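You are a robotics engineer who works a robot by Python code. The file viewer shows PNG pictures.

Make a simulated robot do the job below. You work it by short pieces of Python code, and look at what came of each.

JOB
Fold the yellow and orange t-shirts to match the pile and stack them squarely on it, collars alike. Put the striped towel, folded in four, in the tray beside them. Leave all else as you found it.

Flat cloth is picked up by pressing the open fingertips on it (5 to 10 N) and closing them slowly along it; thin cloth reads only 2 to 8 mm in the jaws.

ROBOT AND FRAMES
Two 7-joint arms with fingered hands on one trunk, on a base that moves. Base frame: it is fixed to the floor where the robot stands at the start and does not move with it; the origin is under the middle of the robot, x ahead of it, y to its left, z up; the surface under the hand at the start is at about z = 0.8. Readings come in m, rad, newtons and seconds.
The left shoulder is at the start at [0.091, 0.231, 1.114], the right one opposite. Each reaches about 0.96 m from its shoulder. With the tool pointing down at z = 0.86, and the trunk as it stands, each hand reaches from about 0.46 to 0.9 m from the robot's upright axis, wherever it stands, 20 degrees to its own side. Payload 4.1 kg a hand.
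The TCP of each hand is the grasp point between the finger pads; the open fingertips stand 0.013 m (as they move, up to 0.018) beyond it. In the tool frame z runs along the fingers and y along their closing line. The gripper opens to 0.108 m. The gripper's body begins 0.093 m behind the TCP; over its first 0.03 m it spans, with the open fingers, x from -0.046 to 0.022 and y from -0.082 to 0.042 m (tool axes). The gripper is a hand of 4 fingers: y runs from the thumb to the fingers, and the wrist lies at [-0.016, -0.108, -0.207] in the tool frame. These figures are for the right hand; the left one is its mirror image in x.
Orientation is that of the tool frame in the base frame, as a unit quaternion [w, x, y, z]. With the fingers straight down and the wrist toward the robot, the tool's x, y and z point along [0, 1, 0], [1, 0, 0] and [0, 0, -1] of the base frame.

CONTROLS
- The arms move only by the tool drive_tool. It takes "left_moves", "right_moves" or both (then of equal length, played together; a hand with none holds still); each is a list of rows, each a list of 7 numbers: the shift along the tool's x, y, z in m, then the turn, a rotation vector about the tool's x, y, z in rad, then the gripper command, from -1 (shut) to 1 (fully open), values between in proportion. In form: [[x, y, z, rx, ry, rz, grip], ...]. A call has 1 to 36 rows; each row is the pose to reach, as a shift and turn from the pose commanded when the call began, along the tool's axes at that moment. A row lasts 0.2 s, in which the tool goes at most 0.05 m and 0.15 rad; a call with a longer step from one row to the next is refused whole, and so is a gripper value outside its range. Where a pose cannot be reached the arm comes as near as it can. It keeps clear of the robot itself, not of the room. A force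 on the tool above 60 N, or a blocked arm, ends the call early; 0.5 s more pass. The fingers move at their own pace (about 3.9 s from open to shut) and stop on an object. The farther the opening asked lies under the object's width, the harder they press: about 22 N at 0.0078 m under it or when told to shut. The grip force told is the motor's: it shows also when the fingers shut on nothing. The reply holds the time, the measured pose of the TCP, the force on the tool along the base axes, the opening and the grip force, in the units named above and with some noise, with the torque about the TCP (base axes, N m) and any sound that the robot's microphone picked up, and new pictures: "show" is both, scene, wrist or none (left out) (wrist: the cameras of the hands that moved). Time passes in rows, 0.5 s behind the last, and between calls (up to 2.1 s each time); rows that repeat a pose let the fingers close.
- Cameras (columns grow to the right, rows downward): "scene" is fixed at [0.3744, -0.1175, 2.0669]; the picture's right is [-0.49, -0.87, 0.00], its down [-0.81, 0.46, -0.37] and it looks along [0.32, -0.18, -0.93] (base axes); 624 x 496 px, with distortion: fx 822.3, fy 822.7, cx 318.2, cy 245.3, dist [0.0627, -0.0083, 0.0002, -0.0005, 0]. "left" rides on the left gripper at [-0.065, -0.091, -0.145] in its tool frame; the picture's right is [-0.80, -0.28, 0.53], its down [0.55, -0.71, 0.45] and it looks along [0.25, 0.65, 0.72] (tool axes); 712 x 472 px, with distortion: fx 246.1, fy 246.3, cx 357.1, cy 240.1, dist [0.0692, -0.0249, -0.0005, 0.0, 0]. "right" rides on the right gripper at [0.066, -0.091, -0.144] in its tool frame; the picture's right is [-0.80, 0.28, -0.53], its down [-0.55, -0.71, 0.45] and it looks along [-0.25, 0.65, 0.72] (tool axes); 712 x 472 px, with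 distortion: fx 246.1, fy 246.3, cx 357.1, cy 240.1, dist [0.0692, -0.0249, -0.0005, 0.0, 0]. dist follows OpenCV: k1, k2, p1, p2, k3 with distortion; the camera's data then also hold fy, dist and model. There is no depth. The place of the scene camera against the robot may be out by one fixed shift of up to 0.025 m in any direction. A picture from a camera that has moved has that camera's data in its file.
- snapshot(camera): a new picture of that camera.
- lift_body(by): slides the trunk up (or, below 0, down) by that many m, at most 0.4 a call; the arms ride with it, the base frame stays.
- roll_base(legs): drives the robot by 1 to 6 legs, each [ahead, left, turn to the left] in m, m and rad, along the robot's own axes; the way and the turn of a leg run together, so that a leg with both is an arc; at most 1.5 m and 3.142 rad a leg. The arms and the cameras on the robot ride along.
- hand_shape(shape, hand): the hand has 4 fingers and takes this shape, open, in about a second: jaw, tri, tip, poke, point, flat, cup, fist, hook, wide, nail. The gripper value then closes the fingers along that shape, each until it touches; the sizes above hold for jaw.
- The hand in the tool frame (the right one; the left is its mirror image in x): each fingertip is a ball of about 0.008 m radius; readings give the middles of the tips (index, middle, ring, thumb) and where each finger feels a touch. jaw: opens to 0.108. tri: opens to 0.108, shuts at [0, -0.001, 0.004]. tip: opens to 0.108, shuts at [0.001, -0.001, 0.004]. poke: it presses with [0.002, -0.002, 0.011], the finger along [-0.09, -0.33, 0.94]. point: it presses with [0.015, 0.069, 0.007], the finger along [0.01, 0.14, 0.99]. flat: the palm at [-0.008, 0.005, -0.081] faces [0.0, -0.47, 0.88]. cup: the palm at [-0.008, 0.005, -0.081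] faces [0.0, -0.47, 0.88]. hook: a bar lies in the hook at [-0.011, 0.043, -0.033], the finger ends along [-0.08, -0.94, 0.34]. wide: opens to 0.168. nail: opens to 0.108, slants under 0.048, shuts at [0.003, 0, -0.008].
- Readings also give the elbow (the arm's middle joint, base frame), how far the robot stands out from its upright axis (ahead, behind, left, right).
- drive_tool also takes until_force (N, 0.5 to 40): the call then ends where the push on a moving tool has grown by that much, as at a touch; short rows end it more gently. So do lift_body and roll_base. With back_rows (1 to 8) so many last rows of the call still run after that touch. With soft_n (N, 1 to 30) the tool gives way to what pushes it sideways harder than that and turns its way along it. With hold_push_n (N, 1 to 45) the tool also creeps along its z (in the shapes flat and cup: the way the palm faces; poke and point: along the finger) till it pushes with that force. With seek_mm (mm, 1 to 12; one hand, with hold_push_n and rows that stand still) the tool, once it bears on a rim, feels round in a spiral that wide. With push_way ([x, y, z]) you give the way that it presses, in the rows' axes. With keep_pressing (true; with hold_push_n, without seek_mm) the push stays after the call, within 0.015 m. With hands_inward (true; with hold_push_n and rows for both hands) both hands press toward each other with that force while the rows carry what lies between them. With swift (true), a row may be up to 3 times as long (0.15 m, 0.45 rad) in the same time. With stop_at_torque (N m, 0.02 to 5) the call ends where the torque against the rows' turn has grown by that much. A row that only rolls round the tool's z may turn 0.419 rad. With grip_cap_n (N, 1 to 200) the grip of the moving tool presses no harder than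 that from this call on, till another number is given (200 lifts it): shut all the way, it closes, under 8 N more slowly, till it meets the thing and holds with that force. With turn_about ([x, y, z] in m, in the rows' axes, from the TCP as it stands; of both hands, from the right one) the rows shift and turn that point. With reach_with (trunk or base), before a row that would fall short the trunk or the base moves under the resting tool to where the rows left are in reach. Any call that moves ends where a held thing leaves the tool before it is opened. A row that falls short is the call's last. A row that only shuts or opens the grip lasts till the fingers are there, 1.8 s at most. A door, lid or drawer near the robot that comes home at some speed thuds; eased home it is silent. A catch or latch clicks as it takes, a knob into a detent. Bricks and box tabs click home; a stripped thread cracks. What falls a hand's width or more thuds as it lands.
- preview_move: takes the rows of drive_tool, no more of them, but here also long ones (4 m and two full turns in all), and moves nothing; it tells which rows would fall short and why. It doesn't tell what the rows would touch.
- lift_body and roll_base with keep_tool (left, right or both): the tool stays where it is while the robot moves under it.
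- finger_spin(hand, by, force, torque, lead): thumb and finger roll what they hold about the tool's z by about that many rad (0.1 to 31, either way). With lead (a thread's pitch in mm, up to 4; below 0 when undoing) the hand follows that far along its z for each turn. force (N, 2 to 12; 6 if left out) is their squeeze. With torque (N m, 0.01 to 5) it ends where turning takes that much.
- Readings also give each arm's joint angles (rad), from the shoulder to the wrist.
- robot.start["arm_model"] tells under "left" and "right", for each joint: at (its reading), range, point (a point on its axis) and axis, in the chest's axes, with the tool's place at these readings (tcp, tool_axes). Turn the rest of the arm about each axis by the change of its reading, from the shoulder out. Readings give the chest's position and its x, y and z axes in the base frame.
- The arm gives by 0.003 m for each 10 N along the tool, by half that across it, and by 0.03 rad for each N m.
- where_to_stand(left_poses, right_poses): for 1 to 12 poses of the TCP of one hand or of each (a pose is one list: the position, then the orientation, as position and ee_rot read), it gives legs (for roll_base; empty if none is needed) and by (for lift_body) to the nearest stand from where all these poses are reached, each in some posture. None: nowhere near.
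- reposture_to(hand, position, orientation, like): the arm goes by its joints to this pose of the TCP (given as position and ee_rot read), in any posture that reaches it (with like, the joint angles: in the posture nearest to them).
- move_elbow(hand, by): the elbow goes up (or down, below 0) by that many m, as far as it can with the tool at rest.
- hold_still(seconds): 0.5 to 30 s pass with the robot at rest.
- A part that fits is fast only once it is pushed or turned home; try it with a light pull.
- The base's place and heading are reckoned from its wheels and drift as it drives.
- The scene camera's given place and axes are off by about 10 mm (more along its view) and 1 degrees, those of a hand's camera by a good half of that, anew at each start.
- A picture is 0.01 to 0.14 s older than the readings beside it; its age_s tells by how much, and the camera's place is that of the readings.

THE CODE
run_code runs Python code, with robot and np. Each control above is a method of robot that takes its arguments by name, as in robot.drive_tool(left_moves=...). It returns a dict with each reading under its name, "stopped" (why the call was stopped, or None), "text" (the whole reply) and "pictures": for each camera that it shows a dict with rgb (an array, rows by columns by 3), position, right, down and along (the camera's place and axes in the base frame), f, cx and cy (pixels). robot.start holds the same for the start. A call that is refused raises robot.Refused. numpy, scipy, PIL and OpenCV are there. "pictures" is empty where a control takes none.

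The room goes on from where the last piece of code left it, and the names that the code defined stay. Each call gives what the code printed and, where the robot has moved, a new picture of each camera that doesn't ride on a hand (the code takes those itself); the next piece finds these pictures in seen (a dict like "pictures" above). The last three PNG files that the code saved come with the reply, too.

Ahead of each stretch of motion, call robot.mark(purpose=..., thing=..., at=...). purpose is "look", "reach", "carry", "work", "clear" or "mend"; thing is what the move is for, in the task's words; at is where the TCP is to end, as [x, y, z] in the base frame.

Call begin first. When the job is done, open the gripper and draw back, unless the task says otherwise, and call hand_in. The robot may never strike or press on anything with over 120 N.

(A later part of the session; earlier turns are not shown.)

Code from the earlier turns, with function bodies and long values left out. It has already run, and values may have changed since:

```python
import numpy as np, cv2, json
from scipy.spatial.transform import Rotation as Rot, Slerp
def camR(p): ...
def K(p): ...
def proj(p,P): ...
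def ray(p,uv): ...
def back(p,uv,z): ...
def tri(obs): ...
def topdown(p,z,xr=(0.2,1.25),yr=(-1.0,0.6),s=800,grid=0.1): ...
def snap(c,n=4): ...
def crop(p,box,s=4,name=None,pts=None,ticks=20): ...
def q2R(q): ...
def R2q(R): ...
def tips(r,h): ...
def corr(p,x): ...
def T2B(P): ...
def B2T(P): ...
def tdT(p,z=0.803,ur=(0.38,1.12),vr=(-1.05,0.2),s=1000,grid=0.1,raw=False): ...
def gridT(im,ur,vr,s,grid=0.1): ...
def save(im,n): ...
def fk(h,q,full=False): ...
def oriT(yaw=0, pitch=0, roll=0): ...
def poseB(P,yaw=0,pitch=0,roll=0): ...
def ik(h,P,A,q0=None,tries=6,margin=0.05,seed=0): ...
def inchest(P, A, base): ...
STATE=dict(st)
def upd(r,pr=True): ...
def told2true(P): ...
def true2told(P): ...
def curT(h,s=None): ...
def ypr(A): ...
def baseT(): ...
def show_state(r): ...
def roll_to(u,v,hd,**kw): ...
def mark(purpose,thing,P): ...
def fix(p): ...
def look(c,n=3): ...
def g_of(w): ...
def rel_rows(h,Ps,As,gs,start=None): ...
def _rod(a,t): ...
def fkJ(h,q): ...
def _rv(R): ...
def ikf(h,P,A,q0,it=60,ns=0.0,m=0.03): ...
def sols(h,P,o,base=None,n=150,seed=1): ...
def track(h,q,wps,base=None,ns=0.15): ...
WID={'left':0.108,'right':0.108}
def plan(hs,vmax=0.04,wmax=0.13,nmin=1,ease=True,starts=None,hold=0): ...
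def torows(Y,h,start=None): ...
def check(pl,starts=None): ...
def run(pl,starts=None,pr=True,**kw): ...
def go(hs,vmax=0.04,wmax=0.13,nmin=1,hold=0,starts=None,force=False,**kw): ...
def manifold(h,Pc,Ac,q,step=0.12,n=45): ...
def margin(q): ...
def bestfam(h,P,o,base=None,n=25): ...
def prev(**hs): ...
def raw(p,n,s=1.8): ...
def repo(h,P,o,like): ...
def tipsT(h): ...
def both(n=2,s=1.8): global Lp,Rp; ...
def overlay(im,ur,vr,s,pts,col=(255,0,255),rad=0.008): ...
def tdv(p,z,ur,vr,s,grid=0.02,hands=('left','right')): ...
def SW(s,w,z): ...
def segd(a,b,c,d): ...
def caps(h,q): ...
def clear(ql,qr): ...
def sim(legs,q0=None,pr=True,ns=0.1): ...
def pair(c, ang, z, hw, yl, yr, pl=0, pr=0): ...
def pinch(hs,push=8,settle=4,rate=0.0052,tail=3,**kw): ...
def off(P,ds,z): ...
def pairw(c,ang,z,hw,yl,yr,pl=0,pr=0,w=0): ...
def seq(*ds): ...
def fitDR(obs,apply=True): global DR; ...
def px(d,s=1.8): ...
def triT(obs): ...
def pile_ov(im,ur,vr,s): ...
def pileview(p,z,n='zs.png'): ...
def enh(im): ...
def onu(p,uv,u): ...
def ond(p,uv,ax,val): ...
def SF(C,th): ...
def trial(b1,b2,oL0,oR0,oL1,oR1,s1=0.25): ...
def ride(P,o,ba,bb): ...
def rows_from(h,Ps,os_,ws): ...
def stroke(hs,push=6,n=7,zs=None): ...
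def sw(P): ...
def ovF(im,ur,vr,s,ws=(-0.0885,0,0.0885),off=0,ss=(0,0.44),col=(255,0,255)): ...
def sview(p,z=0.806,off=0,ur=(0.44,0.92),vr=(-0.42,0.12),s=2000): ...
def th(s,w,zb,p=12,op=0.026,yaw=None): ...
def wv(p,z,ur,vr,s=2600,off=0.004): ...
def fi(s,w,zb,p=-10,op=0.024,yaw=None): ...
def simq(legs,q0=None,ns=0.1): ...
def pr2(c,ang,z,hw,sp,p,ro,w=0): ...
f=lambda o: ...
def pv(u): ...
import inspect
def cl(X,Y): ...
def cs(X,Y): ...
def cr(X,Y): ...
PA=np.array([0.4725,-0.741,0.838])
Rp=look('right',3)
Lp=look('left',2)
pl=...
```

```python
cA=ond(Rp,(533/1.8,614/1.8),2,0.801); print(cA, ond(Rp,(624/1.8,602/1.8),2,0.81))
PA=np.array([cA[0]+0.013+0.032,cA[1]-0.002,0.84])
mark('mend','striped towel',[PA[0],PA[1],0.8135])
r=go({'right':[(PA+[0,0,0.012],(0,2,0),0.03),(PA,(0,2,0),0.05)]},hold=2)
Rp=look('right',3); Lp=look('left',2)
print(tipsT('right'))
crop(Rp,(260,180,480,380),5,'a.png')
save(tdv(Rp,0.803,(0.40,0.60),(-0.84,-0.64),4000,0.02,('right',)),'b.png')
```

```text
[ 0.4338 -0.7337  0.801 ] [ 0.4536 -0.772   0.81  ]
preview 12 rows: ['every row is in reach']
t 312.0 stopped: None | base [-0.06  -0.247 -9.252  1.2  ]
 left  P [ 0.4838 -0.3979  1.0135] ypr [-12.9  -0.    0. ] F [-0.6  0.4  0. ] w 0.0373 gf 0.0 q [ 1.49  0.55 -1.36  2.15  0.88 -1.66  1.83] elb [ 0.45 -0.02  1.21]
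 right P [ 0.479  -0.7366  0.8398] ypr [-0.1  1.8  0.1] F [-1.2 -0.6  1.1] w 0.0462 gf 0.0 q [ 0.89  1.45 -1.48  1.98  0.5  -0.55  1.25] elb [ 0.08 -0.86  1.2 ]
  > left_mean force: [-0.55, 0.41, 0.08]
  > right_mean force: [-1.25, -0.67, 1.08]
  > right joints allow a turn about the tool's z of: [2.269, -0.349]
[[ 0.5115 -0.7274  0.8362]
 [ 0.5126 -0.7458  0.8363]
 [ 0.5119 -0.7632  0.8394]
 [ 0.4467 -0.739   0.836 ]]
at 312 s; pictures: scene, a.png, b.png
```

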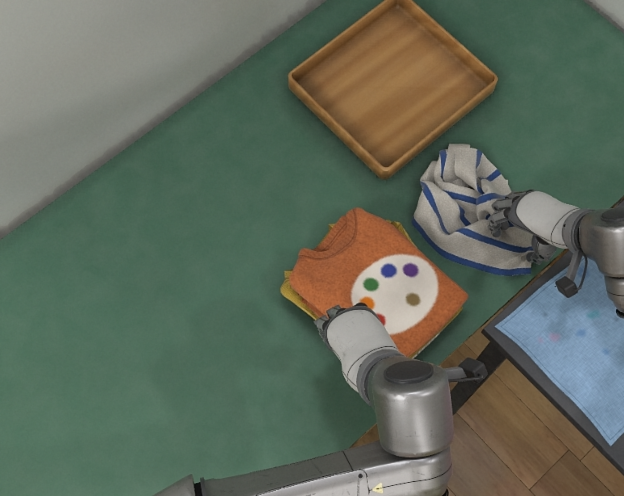

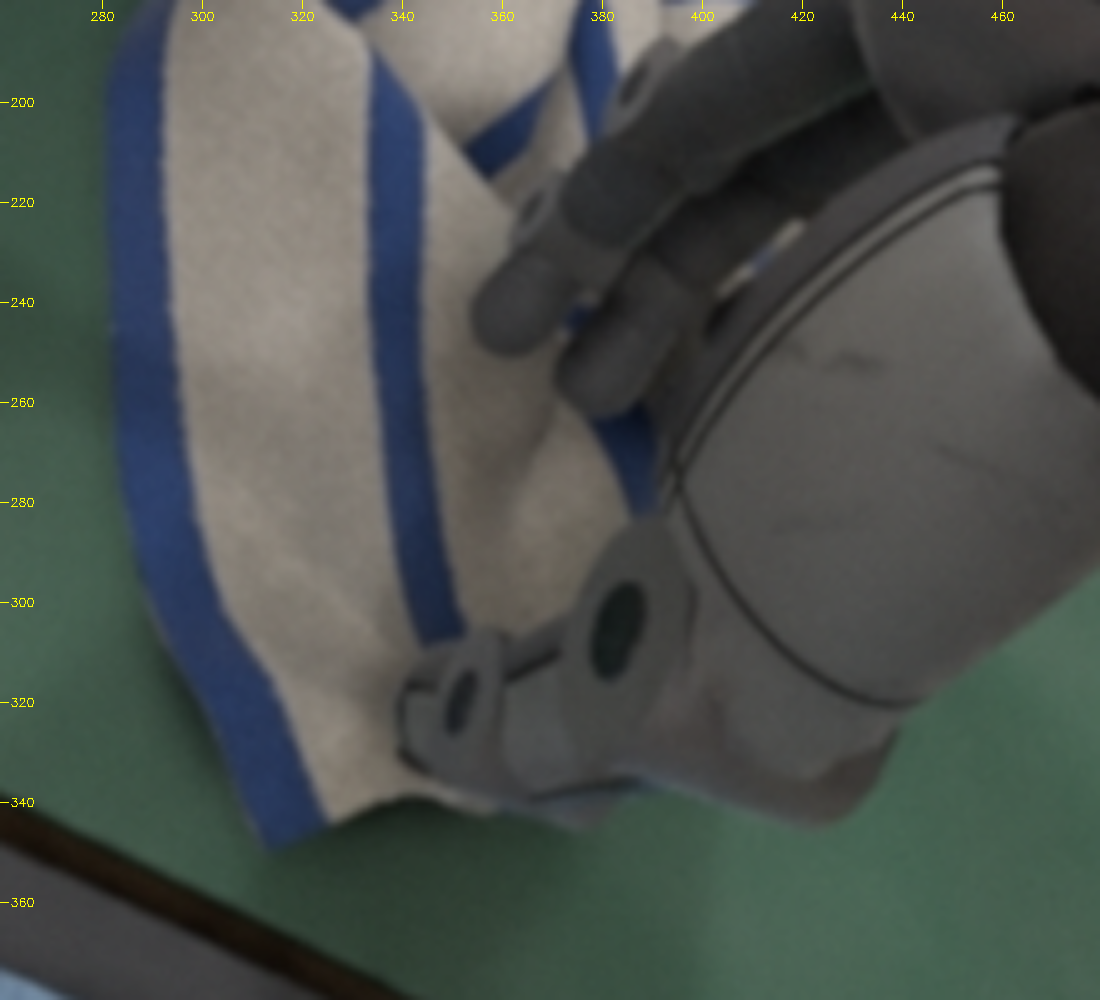

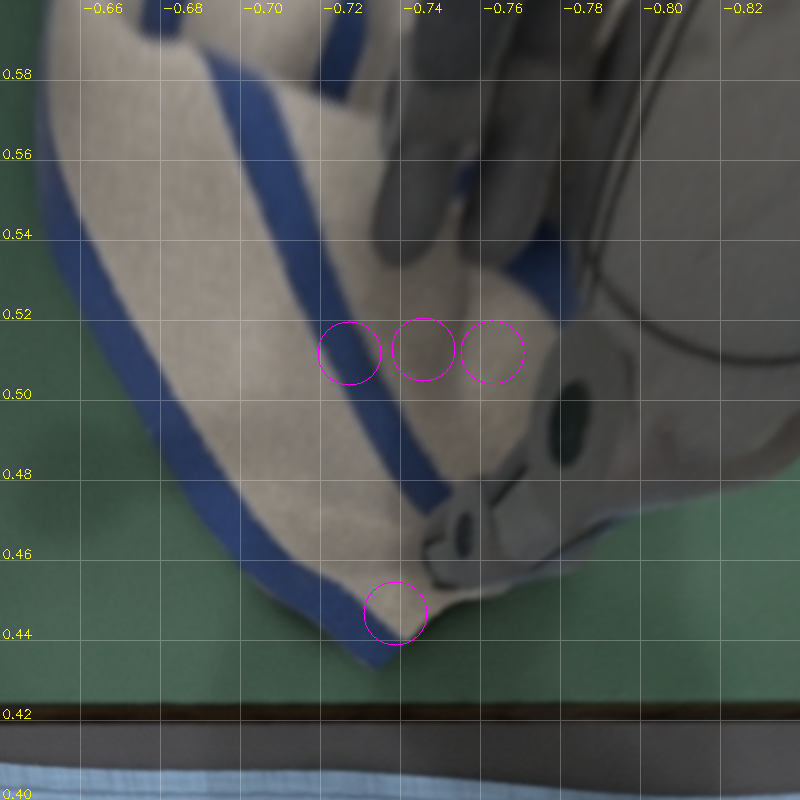

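```python
def pinch2(hs,push=9,settle=4,rate=0.0048,tail=3,**kw):
    """hs: hand -> (table-frame shift, anchor, dpitch deg)"""
    D={h:np.array(v[0],float) for h,v in hs.items()}
    nd=max(2,int(np.ceil(max(np.linalg.norm(d) for d in D.values())/0.008))); nc=int(np.ceil(max(WID[h] for h in hs)/rate)); a={}
    for h,(dz,an,dp) in hs.items():
        A=curT(h)[1]; d=A.T@D[h]; yh=A[:,1]*[1,1,0]; yh=A.T@(yh/np.linalg.norm(yh))*np.linalg.norm(A[:2,1]); rx=-np.radians(dp)
        w0=WID[h]; rows=[list(d*(k+1)/nd)+[rx*(k+1)/nd,0,0,g_of(w0)] for k in range(nd)]+[list(d)+[rx,0,0,g_of(w0)]]*settle
        for k in range(nc):
            w=max(0,w0-rate*(k+1)); w=0 if w<0.004 else w
            rows.append(list(d+yh*an*(w0-max(w,0.004))/2)+[rx,0,0,g_of(w)])
        rows+=[rows[-1][:6]+[-1]]*tail
        a[h+'_moves']=[[float(x) for x in r] for r in rows]; WID[h]=0
    return upd(robot.drive_tool(**a,hold_push_n=push,**kw))
r=pinch2({'right':((0.003,0.003,-0.0265),0,1.3)},push=9,settle=4)
Rp=look('right',3); Lp=look('left',2)
crop(Rp,(260,180,480,380),5,'a.png'); crop(Lp,(480,50,712,220),5,'b.png')
```

```text
t 319.3 stopped: None | base [-0.06  -0.247 -9.252  1.2  ]
 left  P [ 0.4837 -0.3974  1.014 ] ypr [-12.9  -0.    0. ] F [0.  0.7 0.9] w 0.0373 gf 0.1 q [ 1.49  0.55 -1.36  2.14  0.88 -1.66  1.83] elb [ 0.45 -0.02  1.21]
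 right P [ 0.4837 -0.7334  0.8117] ypr [-0.1  3.7 -0.1] F [-1.7 -2.8  9.2] w 0.0053 gf 22.2 q [ 0.79  1.4  -1.42  1.92  0.37 -0.53  1.31] elb [ 0.08 -0.86  1.17]
  > left_mean force: [-0.48, 0.69, 0.41]
  > right_mean force: [-0.78, -0.85, 8.15]
  > right joints allow a turn about the tool's z of: [2.269, -6.283]
at 319 s; pictures: scene, a.png, b.png
```

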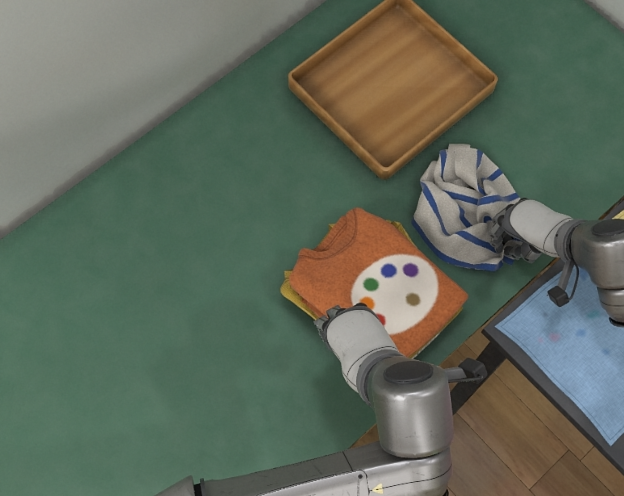

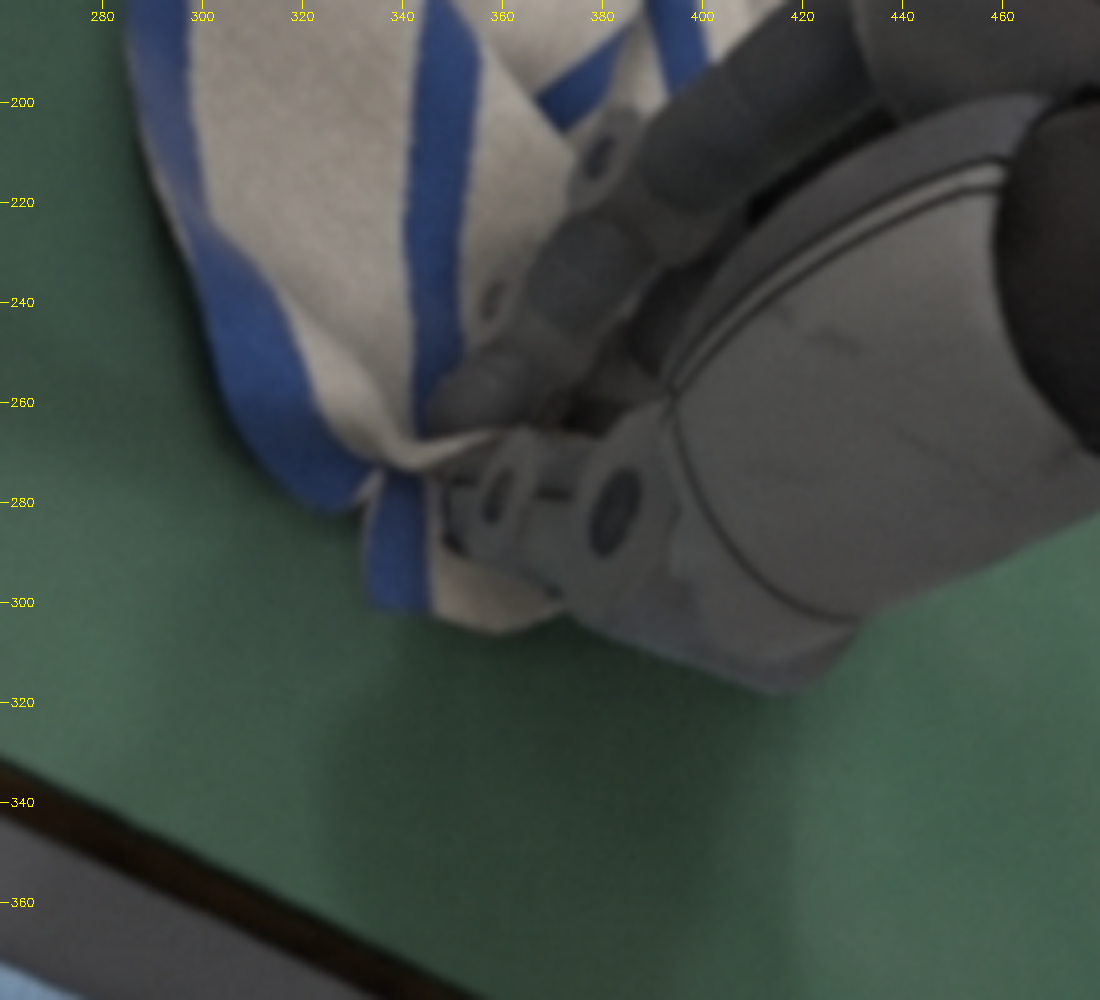

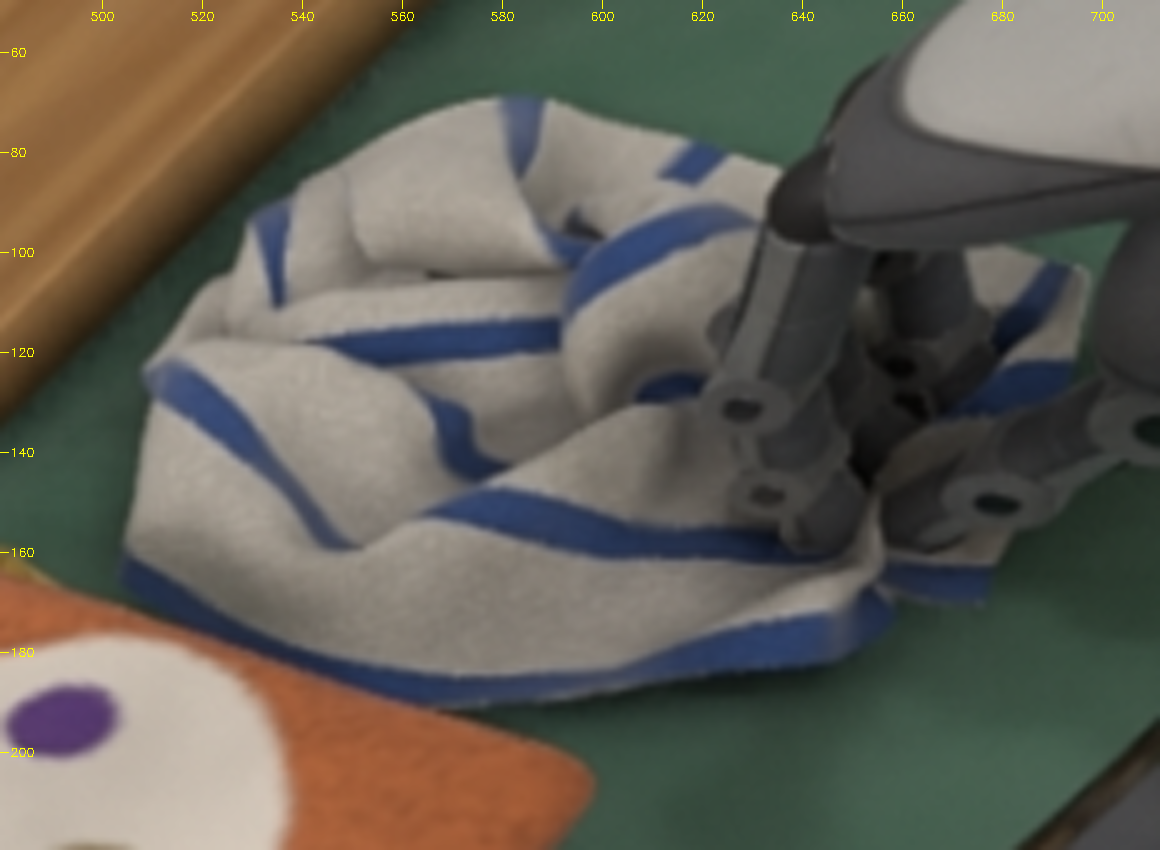

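```python
mark('carry','striped towel',[0.535,-0.765,1.27])
pl=plan({'right':[((0.49,-0.738,0.88),(0,3,0),0),((0.53,-0.76,1.05),(-3,4,0),0),((0.535,-0.765,1.27),(-6,8,0),0)],
         'left':[((0.486,-0.38,1.03),(-13,0,0),0.04),((0.50,-0.32,1.09),(-13,3,0),0.04),((0.52,-0.26,1.16),(-13,8,0),0.04)]},vmax=0.03,hold=2)
if check(pl): r=run(pl)
both()
```

```text
preview 20 rows: ['every row is in reach']
t 323.8 stopped: None | base [-0.06  -0.247 -9.137  1.2  ]
 left  P [ 0.5202 -0.2601  1.1595] ypr [-13.    8.1   0.2] F [-0.8  0.7  0.6] w 0.0373 gf 0.0 q [ 1.56  0.98 -1.13  2.37  1.05 -1.64  1.63] elb [0.41 0.13 1.3 ]
 right P [ 0.5372 -0.7648  1.2657] ypr [-5.7  7.7 -0.1] F [ 0.2 -0.5 -0.5] w 0.0013 gf 21.6 q [ 1.67  1.58 -1.26  1.84  1.51 -1.13  0.66] elb [ 0.08 -0.84  1.35]
  > left_mean force: [-0.75, 0.89, 0.57]
  > right_mean force: [-0.5, -0.83, 0.42]
  > left joints allow a turn about the tool's z of: [4.363, -2.269]
  > right joints allow a turn about the tool's z of: [2.618, -1.745]
at 324 s; pictures: scene, zl.png, zr.png
```

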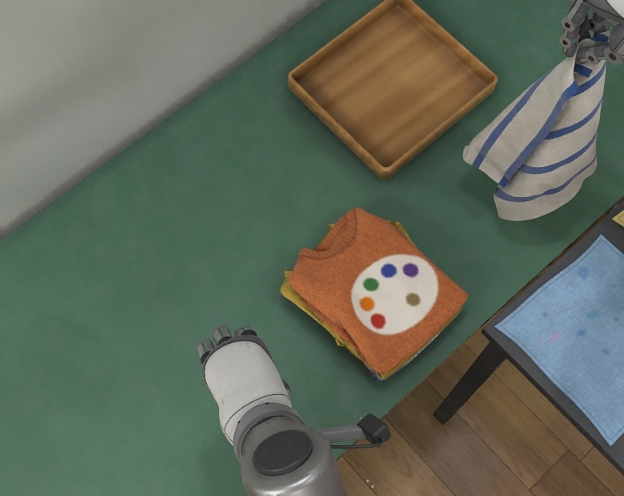

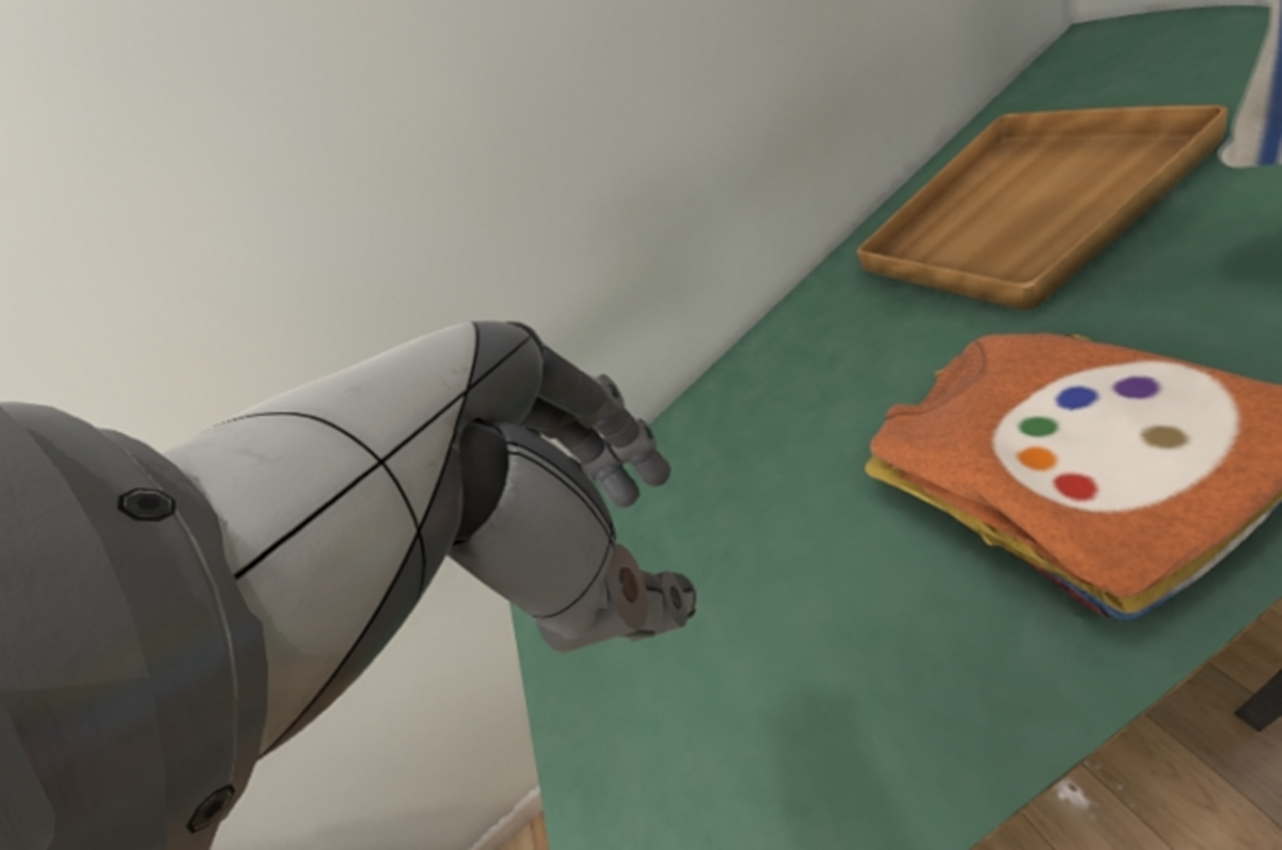

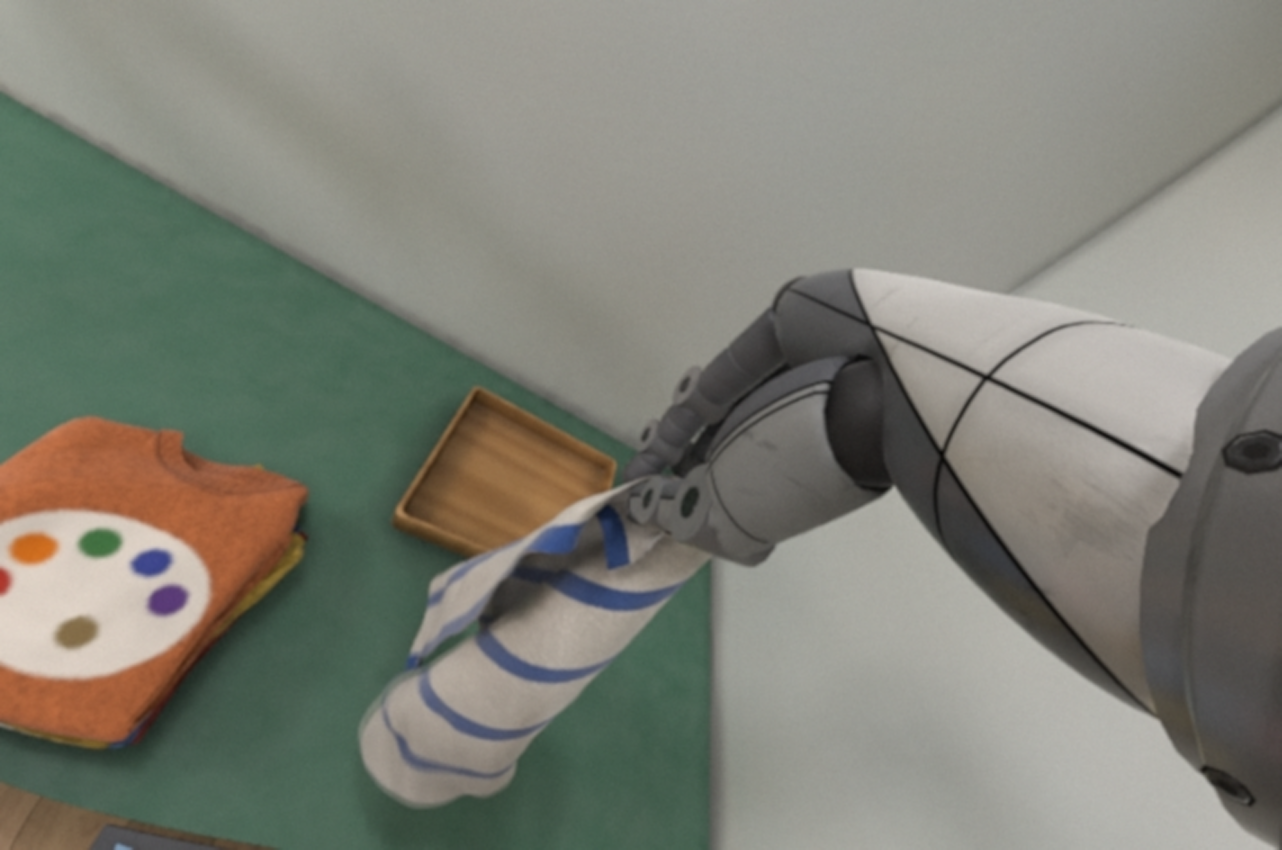

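```python
Sp=look('scene',4); Rp=look('right',4)
crop(Sp,(450,10,624,230),5,'a.png'); crop(Rp,(190,240,410,460),5,'b.png'); crop(look('left',3),(640,0,712,120),6,'c.png')
```

```text
at 327 s; pictures: a.png, b.png, c.png
```

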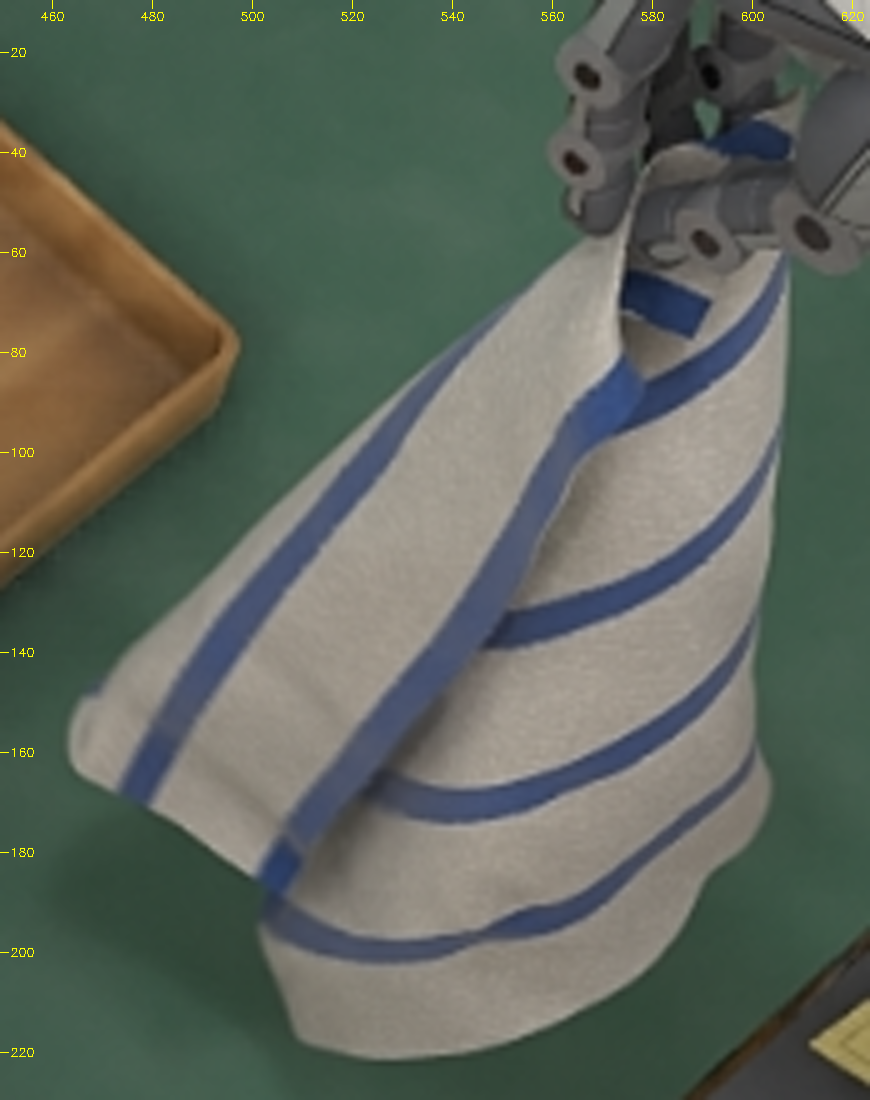

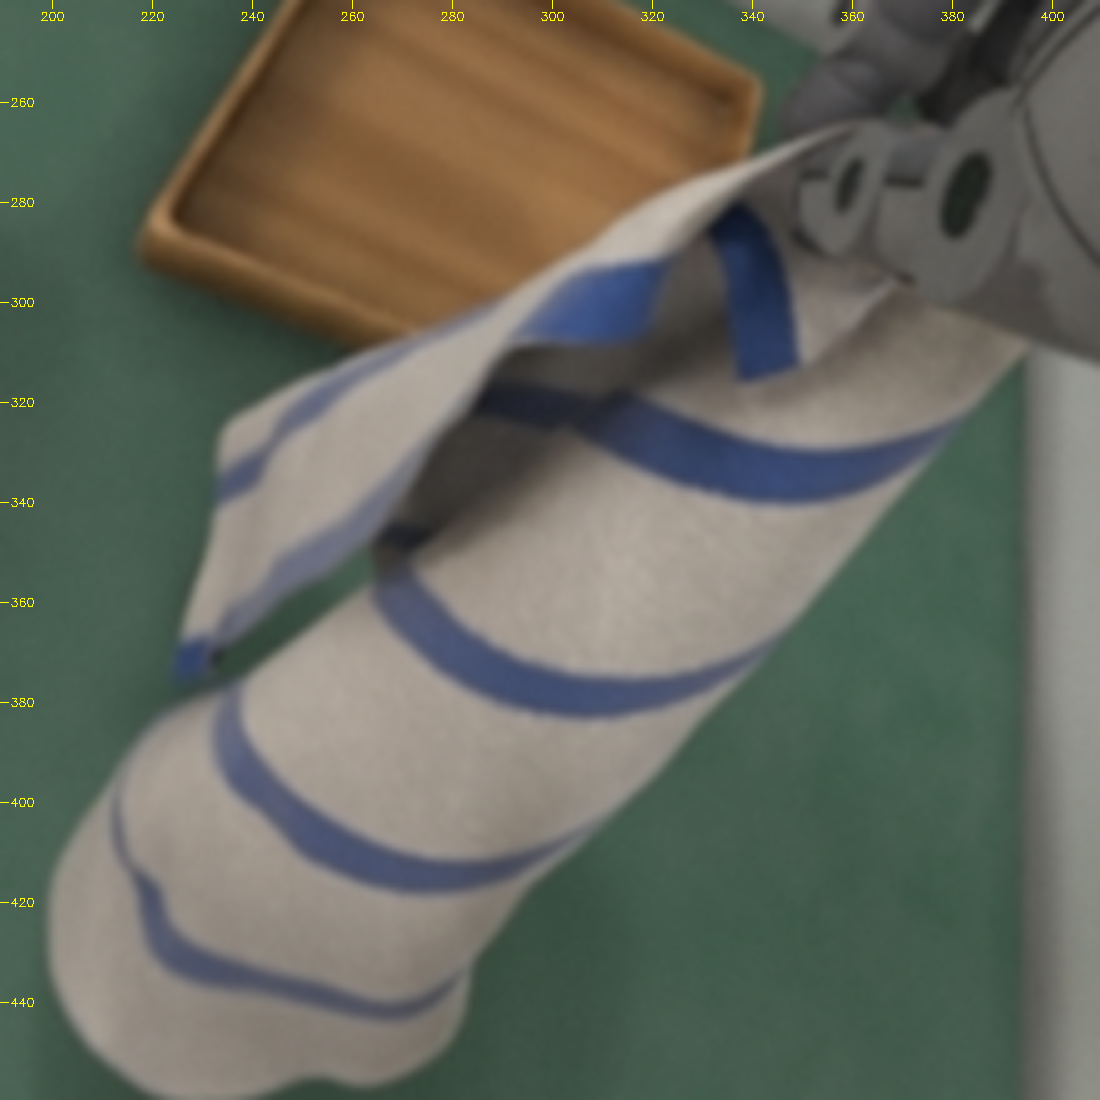

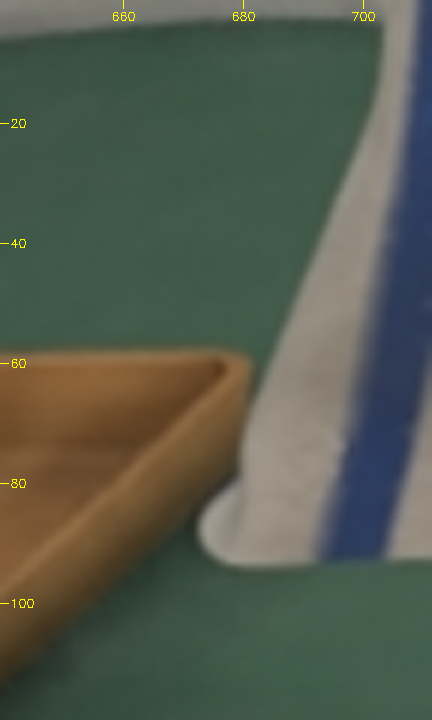

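```python
Lp=look('left',1)
cs=lambda X,Y:(450+X/5-.5,10+Y/5-.5); cr=lambda X,Y:(190+X/5-.5,240+Y/5-.5); cl=lambda X,Y:(640+X/6-.5,Y/6-.5)
for n,obs in {'B':[(Sp,cs(283,897)),(Rp,cr(194,680))],'Bin':[(Sp,cs(258,877)),(Rp,cr(173,672))],
  's2':[(Sp,cs(135,800)),(Rp,cr(217,492)),(Lp,cl(350,561))],'s2 SL':[(Sp,cs(135,800)),(Lp,cl(350,561))],'s2 RL':[(Rp,cr(217,492)),(Lp,cl(350,561))],
  'knee':[(Sp,cs(75,765)),(Rp,cr(222,432)),(Lp,cl(225,562))],'A':[(Sp,cs(697,338)),(Rp,cr(740,383))],
  'top':[(Sp,cs(622,352)),(Rp,cr(668,258))],'bot':[(Sp,cs(330,1052)),(Rp,cr(65,1000))],'bump':[(Sp,cs(705,882)),(Rp,cr(320,1075))]}.items():
    print(n,triT(obs)[0], [np.round(np.array(proj(p,T2B(triT(obs)[0][None]))[0])-uv,1) for p,uv in obs])
print(tipsT('right'))
```

```text
B [ 0.5389 -0.7556  0.9168] [array([0.5, 0.7]), array([ 0.5, -0.8])]
Bin [ 0.5415 -0.7479  0.9285] [array([2.4, 3.2]), array([ 2.6, -4.2])]
s2 [ 0.5875 -0.7349  0.9349] [array([-0.4,  1.3]), array([ 1.5, -2. ]), array([ 2.3, -0.1])]
s2 SL [ 0.5901 -0.7377  0.9324] [array([-0.6, -0.2]), array([ 1. , -0.1])]
s2 RL [ 0.5868 -0.7338  0.9349] [array([ 0.6, -1.8]), array([2.4, 0.6])]
knee [ 0.6057 -0.7277  0.9381] [array([-0. ,  2.1]), array([ 2.2, -2.7]), array([ 2.7, -0.1])]
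A [ 0.5153 -0.7626  1.2429] [array([ 0.1, -0.1]), array([-0.2,  0.1])]
top [ 0.523  -0.7432  1.2504] [array([ 0.3, -1.1]), array([-1.6,  0.6])]
bot [ 0.4856 -0.7658  0.8493] [array([10.9,  7. ]), array([  4.5, -16.5])]
bump [ 0.4522 -0.8127  0.987 ] [array([-0.5, -0.4]), array([-0.1,  0.9])]
[[ 0.5485 -0.7575  1.262 ]
 [ 0.5446 -0.7766  1.2636]
 [ 0.5377 -0.7918  1.2654]
 [ 0.5366 -0.7627  1.2653]]
at 328 s; pictures: none, as the robot has not moved
```

```python
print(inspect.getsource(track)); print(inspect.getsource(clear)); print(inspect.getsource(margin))
print([ (j['range']) for j in robot.start['arm_model']['left']['joints']] if 'joints' in robot.start['arm_model']['left'] else robot.start['arm_model']['left'].keys())
print(baseT(), STATE.get('trunk travel'))
import itertools
def Lpose(H,yR,back,dz=-0.335,tilt=0):
    psi=yR+29; d=np.array([np.cos(np.radians(psi)),np.sin(np.radians(psi)),0])
    return (np.array(H)+[0,0,dz]+d*(0.02-back),(psi+90,0,-90+tilt))
res=[]
for lift,(hu,hv,hz),yR,pR in itertools.product([0,0.12],[(0.56,-0.30,1.31),(0.62,-0.30,1.31),(0.62,-0.22,1.31),(0.56,-0.22,1.31)],[-45,-70,-90],[8]):
    b=list(baseT()); b[3]+=lift; H=(hu,hv,hz+lift*0.5)
    q0=None
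    legs=[(b,{'right':((0.54,-0.72,1.39),(-15,pR+6*(lift==0),0)),'left':((0.52,-0.08,1.14),(0,5,-30))}),
          (b,{'right':((0.56,-0.42,1.40),(yR*0.7,pR+6*(lift==0),0)),'left':((0.52,-0.05,1.05),((yR+119)*0.7,0,-70))}),
          (b,{'right':(H,(yR,pR,0)),'left':Lpose(H,yR,0.14)}),
          (b,{'left':Lpose(H,yR,0)}),
          (b,{'right':((0.58,-0.36,1.26),(yR*0.4,5,10)),'left':((0.58,-0.12,1.08),((yR+119)*0.4,0,-55))}),
          (b,{'right':((0.56,-0.34,1.16),(15,0,15)),'left':((0.56,-0.03,1.18),(0,0,-10))})]
    o=simq(legs); print(lift,H,yR,o[:5],np.round(o[5]['left'],1),np.round(o[5]['right'],1))
```

```text
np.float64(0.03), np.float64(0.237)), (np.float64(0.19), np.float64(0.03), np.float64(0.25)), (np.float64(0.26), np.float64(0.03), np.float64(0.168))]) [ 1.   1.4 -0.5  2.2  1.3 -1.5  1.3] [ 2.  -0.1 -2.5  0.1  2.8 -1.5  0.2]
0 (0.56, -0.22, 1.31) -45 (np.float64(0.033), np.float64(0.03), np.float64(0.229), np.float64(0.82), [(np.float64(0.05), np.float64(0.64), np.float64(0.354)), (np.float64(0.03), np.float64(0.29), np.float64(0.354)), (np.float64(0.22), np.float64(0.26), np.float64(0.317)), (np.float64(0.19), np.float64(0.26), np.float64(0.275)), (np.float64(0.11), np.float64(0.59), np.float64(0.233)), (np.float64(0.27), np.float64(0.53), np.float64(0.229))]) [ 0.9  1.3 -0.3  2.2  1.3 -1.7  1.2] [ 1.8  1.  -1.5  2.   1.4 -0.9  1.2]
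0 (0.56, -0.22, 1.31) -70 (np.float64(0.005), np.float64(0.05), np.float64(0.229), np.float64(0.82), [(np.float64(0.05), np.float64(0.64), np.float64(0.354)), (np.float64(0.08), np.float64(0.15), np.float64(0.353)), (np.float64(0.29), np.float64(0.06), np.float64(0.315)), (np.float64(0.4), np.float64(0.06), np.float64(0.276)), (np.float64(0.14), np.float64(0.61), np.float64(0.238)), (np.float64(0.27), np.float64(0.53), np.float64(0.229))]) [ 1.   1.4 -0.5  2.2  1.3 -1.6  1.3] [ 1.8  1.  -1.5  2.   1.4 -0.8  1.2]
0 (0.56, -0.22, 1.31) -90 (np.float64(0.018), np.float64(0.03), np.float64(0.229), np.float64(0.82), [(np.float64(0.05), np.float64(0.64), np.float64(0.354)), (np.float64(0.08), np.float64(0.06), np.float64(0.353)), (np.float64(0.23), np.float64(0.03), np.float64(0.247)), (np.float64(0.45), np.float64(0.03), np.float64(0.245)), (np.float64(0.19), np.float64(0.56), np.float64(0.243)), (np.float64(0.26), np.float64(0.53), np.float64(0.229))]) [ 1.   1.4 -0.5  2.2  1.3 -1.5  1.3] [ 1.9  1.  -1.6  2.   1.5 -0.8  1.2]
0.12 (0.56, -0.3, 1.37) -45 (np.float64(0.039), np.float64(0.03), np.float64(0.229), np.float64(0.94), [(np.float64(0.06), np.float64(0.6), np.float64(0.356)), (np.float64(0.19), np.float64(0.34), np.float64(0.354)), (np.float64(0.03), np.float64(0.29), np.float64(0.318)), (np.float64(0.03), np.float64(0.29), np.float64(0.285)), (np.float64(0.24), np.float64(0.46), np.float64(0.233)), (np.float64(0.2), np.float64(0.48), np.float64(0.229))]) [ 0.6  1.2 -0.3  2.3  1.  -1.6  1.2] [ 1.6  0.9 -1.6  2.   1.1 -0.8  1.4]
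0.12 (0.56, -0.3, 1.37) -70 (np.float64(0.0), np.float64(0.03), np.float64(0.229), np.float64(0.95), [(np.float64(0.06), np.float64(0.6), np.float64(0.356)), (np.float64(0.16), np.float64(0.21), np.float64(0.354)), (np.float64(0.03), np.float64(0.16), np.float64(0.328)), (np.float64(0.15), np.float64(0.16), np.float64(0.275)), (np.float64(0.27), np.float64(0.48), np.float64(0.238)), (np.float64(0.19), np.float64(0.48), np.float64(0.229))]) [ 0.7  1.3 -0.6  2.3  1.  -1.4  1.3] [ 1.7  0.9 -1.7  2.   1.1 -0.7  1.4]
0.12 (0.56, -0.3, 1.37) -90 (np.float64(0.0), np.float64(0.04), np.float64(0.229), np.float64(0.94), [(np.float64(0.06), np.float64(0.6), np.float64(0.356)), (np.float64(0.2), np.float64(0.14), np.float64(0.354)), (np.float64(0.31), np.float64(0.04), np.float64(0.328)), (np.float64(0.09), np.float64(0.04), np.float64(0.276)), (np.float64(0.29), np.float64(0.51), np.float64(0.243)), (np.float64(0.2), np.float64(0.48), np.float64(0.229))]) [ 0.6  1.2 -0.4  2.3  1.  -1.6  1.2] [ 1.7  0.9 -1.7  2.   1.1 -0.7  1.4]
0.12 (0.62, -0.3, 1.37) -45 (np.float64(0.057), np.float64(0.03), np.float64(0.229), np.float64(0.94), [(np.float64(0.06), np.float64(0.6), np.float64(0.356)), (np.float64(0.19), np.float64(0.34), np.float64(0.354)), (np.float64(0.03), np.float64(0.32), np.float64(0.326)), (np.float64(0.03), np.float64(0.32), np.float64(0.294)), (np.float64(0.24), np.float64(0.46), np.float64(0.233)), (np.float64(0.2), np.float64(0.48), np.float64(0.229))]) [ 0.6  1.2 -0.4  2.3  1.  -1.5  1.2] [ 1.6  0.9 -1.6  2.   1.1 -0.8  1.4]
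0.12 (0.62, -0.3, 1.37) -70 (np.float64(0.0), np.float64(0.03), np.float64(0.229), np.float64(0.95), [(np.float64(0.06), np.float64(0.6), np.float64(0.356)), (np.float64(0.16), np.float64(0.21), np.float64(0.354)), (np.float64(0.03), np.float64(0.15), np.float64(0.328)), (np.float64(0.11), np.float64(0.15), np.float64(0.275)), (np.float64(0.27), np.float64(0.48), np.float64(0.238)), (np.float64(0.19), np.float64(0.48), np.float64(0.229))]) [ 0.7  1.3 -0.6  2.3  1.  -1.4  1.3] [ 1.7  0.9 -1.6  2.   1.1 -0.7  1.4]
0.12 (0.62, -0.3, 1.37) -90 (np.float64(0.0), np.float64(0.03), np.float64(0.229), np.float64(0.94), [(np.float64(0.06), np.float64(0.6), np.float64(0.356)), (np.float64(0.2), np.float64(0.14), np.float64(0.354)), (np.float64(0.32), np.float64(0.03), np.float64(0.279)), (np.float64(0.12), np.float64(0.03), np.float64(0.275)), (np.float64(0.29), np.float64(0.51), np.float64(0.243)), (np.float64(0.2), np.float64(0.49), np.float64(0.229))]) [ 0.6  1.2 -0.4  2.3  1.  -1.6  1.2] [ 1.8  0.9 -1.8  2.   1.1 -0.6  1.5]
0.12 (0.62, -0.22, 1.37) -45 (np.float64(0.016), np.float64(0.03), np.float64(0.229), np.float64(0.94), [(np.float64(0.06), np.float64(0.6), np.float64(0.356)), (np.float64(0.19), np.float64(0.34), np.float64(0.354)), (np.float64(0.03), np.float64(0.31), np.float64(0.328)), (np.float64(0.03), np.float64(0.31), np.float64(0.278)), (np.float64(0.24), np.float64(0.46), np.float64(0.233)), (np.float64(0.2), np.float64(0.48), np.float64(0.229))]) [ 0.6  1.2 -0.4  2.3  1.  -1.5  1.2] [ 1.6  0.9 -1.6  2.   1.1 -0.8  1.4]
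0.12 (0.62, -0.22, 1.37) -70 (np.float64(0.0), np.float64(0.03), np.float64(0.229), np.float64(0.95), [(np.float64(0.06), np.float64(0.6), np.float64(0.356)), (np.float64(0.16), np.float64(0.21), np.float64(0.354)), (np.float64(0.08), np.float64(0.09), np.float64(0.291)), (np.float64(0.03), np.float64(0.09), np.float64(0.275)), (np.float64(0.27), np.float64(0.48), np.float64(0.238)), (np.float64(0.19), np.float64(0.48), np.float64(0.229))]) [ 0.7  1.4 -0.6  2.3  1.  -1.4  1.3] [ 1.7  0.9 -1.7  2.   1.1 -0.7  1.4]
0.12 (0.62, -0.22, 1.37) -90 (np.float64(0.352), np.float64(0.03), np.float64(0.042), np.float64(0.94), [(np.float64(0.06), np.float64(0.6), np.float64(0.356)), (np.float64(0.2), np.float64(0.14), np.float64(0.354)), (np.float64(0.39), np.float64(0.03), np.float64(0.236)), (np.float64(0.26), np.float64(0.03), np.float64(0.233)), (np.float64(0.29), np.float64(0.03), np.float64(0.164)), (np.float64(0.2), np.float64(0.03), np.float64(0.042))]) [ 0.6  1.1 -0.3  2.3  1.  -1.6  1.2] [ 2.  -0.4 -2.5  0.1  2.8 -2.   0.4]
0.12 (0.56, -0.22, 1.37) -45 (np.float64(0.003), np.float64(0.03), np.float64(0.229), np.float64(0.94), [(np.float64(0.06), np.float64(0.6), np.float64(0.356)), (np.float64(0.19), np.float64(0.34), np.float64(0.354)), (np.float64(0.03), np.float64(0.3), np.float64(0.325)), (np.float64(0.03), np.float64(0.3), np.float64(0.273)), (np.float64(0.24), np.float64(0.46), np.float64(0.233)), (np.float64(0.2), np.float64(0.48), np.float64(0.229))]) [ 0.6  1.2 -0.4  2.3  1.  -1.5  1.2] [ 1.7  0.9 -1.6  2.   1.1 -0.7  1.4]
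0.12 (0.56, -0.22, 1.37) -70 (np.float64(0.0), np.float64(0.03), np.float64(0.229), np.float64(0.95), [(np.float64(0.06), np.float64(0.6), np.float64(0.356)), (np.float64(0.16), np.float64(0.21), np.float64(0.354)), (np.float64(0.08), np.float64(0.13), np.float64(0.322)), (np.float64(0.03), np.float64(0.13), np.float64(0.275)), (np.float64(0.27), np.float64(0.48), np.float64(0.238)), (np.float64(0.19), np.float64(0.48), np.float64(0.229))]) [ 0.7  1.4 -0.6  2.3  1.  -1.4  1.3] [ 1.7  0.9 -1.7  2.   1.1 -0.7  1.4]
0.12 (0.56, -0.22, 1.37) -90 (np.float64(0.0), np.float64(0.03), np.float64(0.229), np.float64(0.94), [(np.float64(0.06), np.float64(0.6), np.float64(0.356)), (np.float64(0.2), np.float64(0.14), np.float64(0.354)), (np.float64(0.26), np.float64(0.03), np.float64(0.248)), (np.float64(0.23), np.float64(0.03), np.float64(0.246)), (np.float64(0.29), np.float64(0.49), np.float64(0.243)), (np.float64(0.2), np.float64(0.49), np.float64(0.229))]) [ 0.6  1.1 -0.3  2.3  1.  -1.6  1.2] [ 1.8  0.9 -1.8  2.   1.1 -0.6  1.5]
at 328 s; pictures: none, as the robot has not moved
```

```python
def sim2(legs,q0=None,ns=0.1):
    q={h:np.array((q0 or {}).get(h,STATE[h+'_joint angles'])) for h in('left','right')}
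    for b,d in legs:
        s=''; R=Rot.from_euler('z',b[2],degrees=True)
        for h in q:
            if h in d:
                w,qs=track(h,q[h],[d[h][:2]],base=np.array(b,float),ns=ns); q[h]=qs[0][0]; e=R.apply(qs[0][2][3])+[b[0],b[1],b[3]]
                s+=f" {h[0]} e{w:.3f} m{margin(q[h]):.2f} {np.round(q[h],1)} el{np.round(e,2)} |"
        print(s,'clr %.2f'%clear(q['left'],q['right']))
    return q
for lift,H,yR in [(0.12,(0.56,-0.30,1.40),-75),(0.10,(0.56,-0.28,1.40),-75),(0.06,(0.54,-0.28,1.38),-75)]:
    b=list(baseT()); b[3]+=lift; pR=8; print(lift,H,yR)
    legs=[(b,{'right':((0.54,-0.70,1.39),(-15,pR,0)),'left':((0.54,-0.16,1.2),(0,5,-25))}),
          (b,{'right':((0.55,-0.45,1.40),(yR*0.7,pR,0)),'left':((0.52,-0.12,1.1),((yR+119)*0.7,0,-65))}),
          (b,{'right':(H,(yR,pR,0)),'left':Lpose(H,yR,0.14)}),
          (b,{'left':Lpose(H,yR,0)}),
          (b,{'right':((0.58,-0.36,1.30),(yR*0.4,5,10)),'left':((0.58,-0.12,1.12),((yR+119)*0.4,0,-55))}),
          (b,{'right':((0.56,-0.34,1.16),(15,0,15)),'left':((0.56,-0.03,1.18),(0,0,-10))})]
    sim2(legs)
```

```text
0.12 (0.56, -0.3, 1.4) -75
 l e0.000 m0.08 [ 1.1  1.3 -1.1  2.4  0.8 -1.1  1.8] el[0.31 0.27 1.34] | r e0.000 m0.57 [ 1.7  1.5 -1.3  1.9  1.3 -1.3  1. ] el[ 0.11 -0.83  1.48] | clr 0.35
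 l e0.000 m0.13 [ 0.1  1.  -0.7  2.4 -0.2 -1.   2.5] el[0.16 0.28 1.1 ] | r e0.000 m0.18 [ 2.1  0.8 -1.6  1.8  1.5 -1.8  2.1] el[ 0.26 -0.63  1.58] | clr 0.35
 l e0.000 m0.38 [-0.2  0.1 -0.5  2.1 -1.1 -0.5  2.6] el[-0.02  0.02  0.94] | r e0.000 m0.09 [ 2.3  0.3 -1.8  1.3  1.9 -1.9  2.3] el[ 0.28 -0.42  1.6 ] | clr 0.33
 l e0.000 m0.23 [ 0.  -0.2 -0.4  1.7 -1.2 -0.4  2.6] el[ 0.07 -0.1   0.95] | clr 0.28
 l e0.000 m0.22 [ 0.3  0.9 -0.4  2.3  0.4 -1.   1.8] el[0.21 0.24 1.09] | r e0.000 m0.52 [ 2.1  0.8 -1.8  2.   1.3 -1.3  2.1] el[ 0.27 -0.63  1.57] | clr 0.24
 l e0.000 m0.19 [ 0.7  1.4 -0.6  2.3  1.  -1.4  1.3] el[0.27 0.3  1.29] | r e0.000 m0.48 [ 1.7  0.9 -1.7  2.   1.1 -0.7  1.4] el[ 0.29 -0.71  1.43] | clr 0.23
0.1 (0.56, -0.28, 1.4) -75
 l e0.000 m0.07 [ 1.1  1.4 -1.   2.4  0.9 -1.1  1.8] el[0.31 0.27 1.34] | r e0.000 m0.61 [ 1.8  1.5 -1.3  1.9  1.4 -1.3  1. ] el[ 0.11 -0.82  1.47] | clr 0.35
 l e0.000 m0.10 [ 0.4  1.3 -1.   2.4 -0.3 -1.   2.9] el[0.22 0.31 1.19] | r e0.000 m0.18 [ 2.2  0.8 -1.6  1.8  1.5 -1.8  2. ] el[ 0.25 -0.63  1.57] | clr 0.35
 l e0.000 m0.14 [-0.1  0.5 -0.7  2.2 -1.1 -0.9  2.9] el[0.06 0.13 0.95] | r e0.000 m0.07 [ 2.4  0.2 -1.8  1.2  1.9 -1.9  2.2] el[ 0.27 -0.4   1.58] | clr 0.33
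 l e0.000 m0.38 [ 0.1  0.  -0.5  1.8 -1.1 -0.7  2.6] el[ 0.11 -0.03  0.92] | clr 0.28
 l e0.000 m0.20 [ 0.3  0.9 -0.4  2.3  0.5 -1.   1.8] el[0.22 0.25 1.09] | r e0.000 m0.54 [ 2.2  0.8 -1.8  2.   1.3 -1.3  2.1] el[ 0.26 -0.63  1.56] | clr 0.24
 l e0.000 m0.19 [ 0.8  1.4 -0.6  2.3  1.1 -1.4  1.3] el[0.27 0.3  1.29] | r e0.000 m0.48 [ 1.7  0.9 -1.6  2.   1.1 -0.7  1.4] el[ 0.28 -0.71  1.43] | clr 0.23
0.06 (0.54, -0.28, 1.38) -75
 l e0.000 m0.08 [ 1.2  1.4 -1.   2.4  1.  -1.2  1.8] el[0.31 0.26 1.32] | r e0.000 m0.64 [ 1.8  1.4 -1.3  1.8  1.4 -1.4  0.9] el[ 0.12 -0.81  1.44] | clr 0.35
 l e0.018 m0.03 [ 0.4 -0.4  0.3  2.5  0.1 -1.6  0.8] el[ 0.17 -0.18  0.93] | r e0.000 m0.16 [ 2.2  0.8 -1.6  1.7  1.6 -1.8  2. ] el[ 0.24 -0.62  1.55] | clr 0.33
 l e0.000 m0.21 [-0.4 -0.2 -0.4  2.3 -0.6 -0.5  1.8] el[-0.07 -0.09  0.9 ] | r e0.000 m0.06 [ 2.4  0.3 -1.8  1.2  2.  -1.9  2.3] el[ 0.25 -0.4   1.56] | clr 0.33
 l e0.000 m0.06 [-0.1 -0.3 -0.4  1.9 -0.9 -0.4  2. ] el[ 0.03 -0.16  0.9 ] | clr 0.28
 l e0.000 m0.16 [ 0.3  0.8 -0.2  2.4  0.6 -1.3  1.6] el[0.24 0.2  1.01] | r e0.000 m0.59 [ 2.2  0.8 -1.7  1.9  1.4 -1.3  2. ] el[ 0.25 -0.62  1.54] | clr 0.24
 l e0.000 m0.22 [ 0.8  1.3 -0.4  2.3  1.2 -1.5  1.3] el[0.29 0.28 1.23] | r e0.000 m0.49 [ 1.8  0.9 -1.6  2.   1.3 -0.8  1.3] el[ 0.28 -0.71  1.41] | clr 0.23
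at 328 s; pictures: none, as the robot has not moved
```

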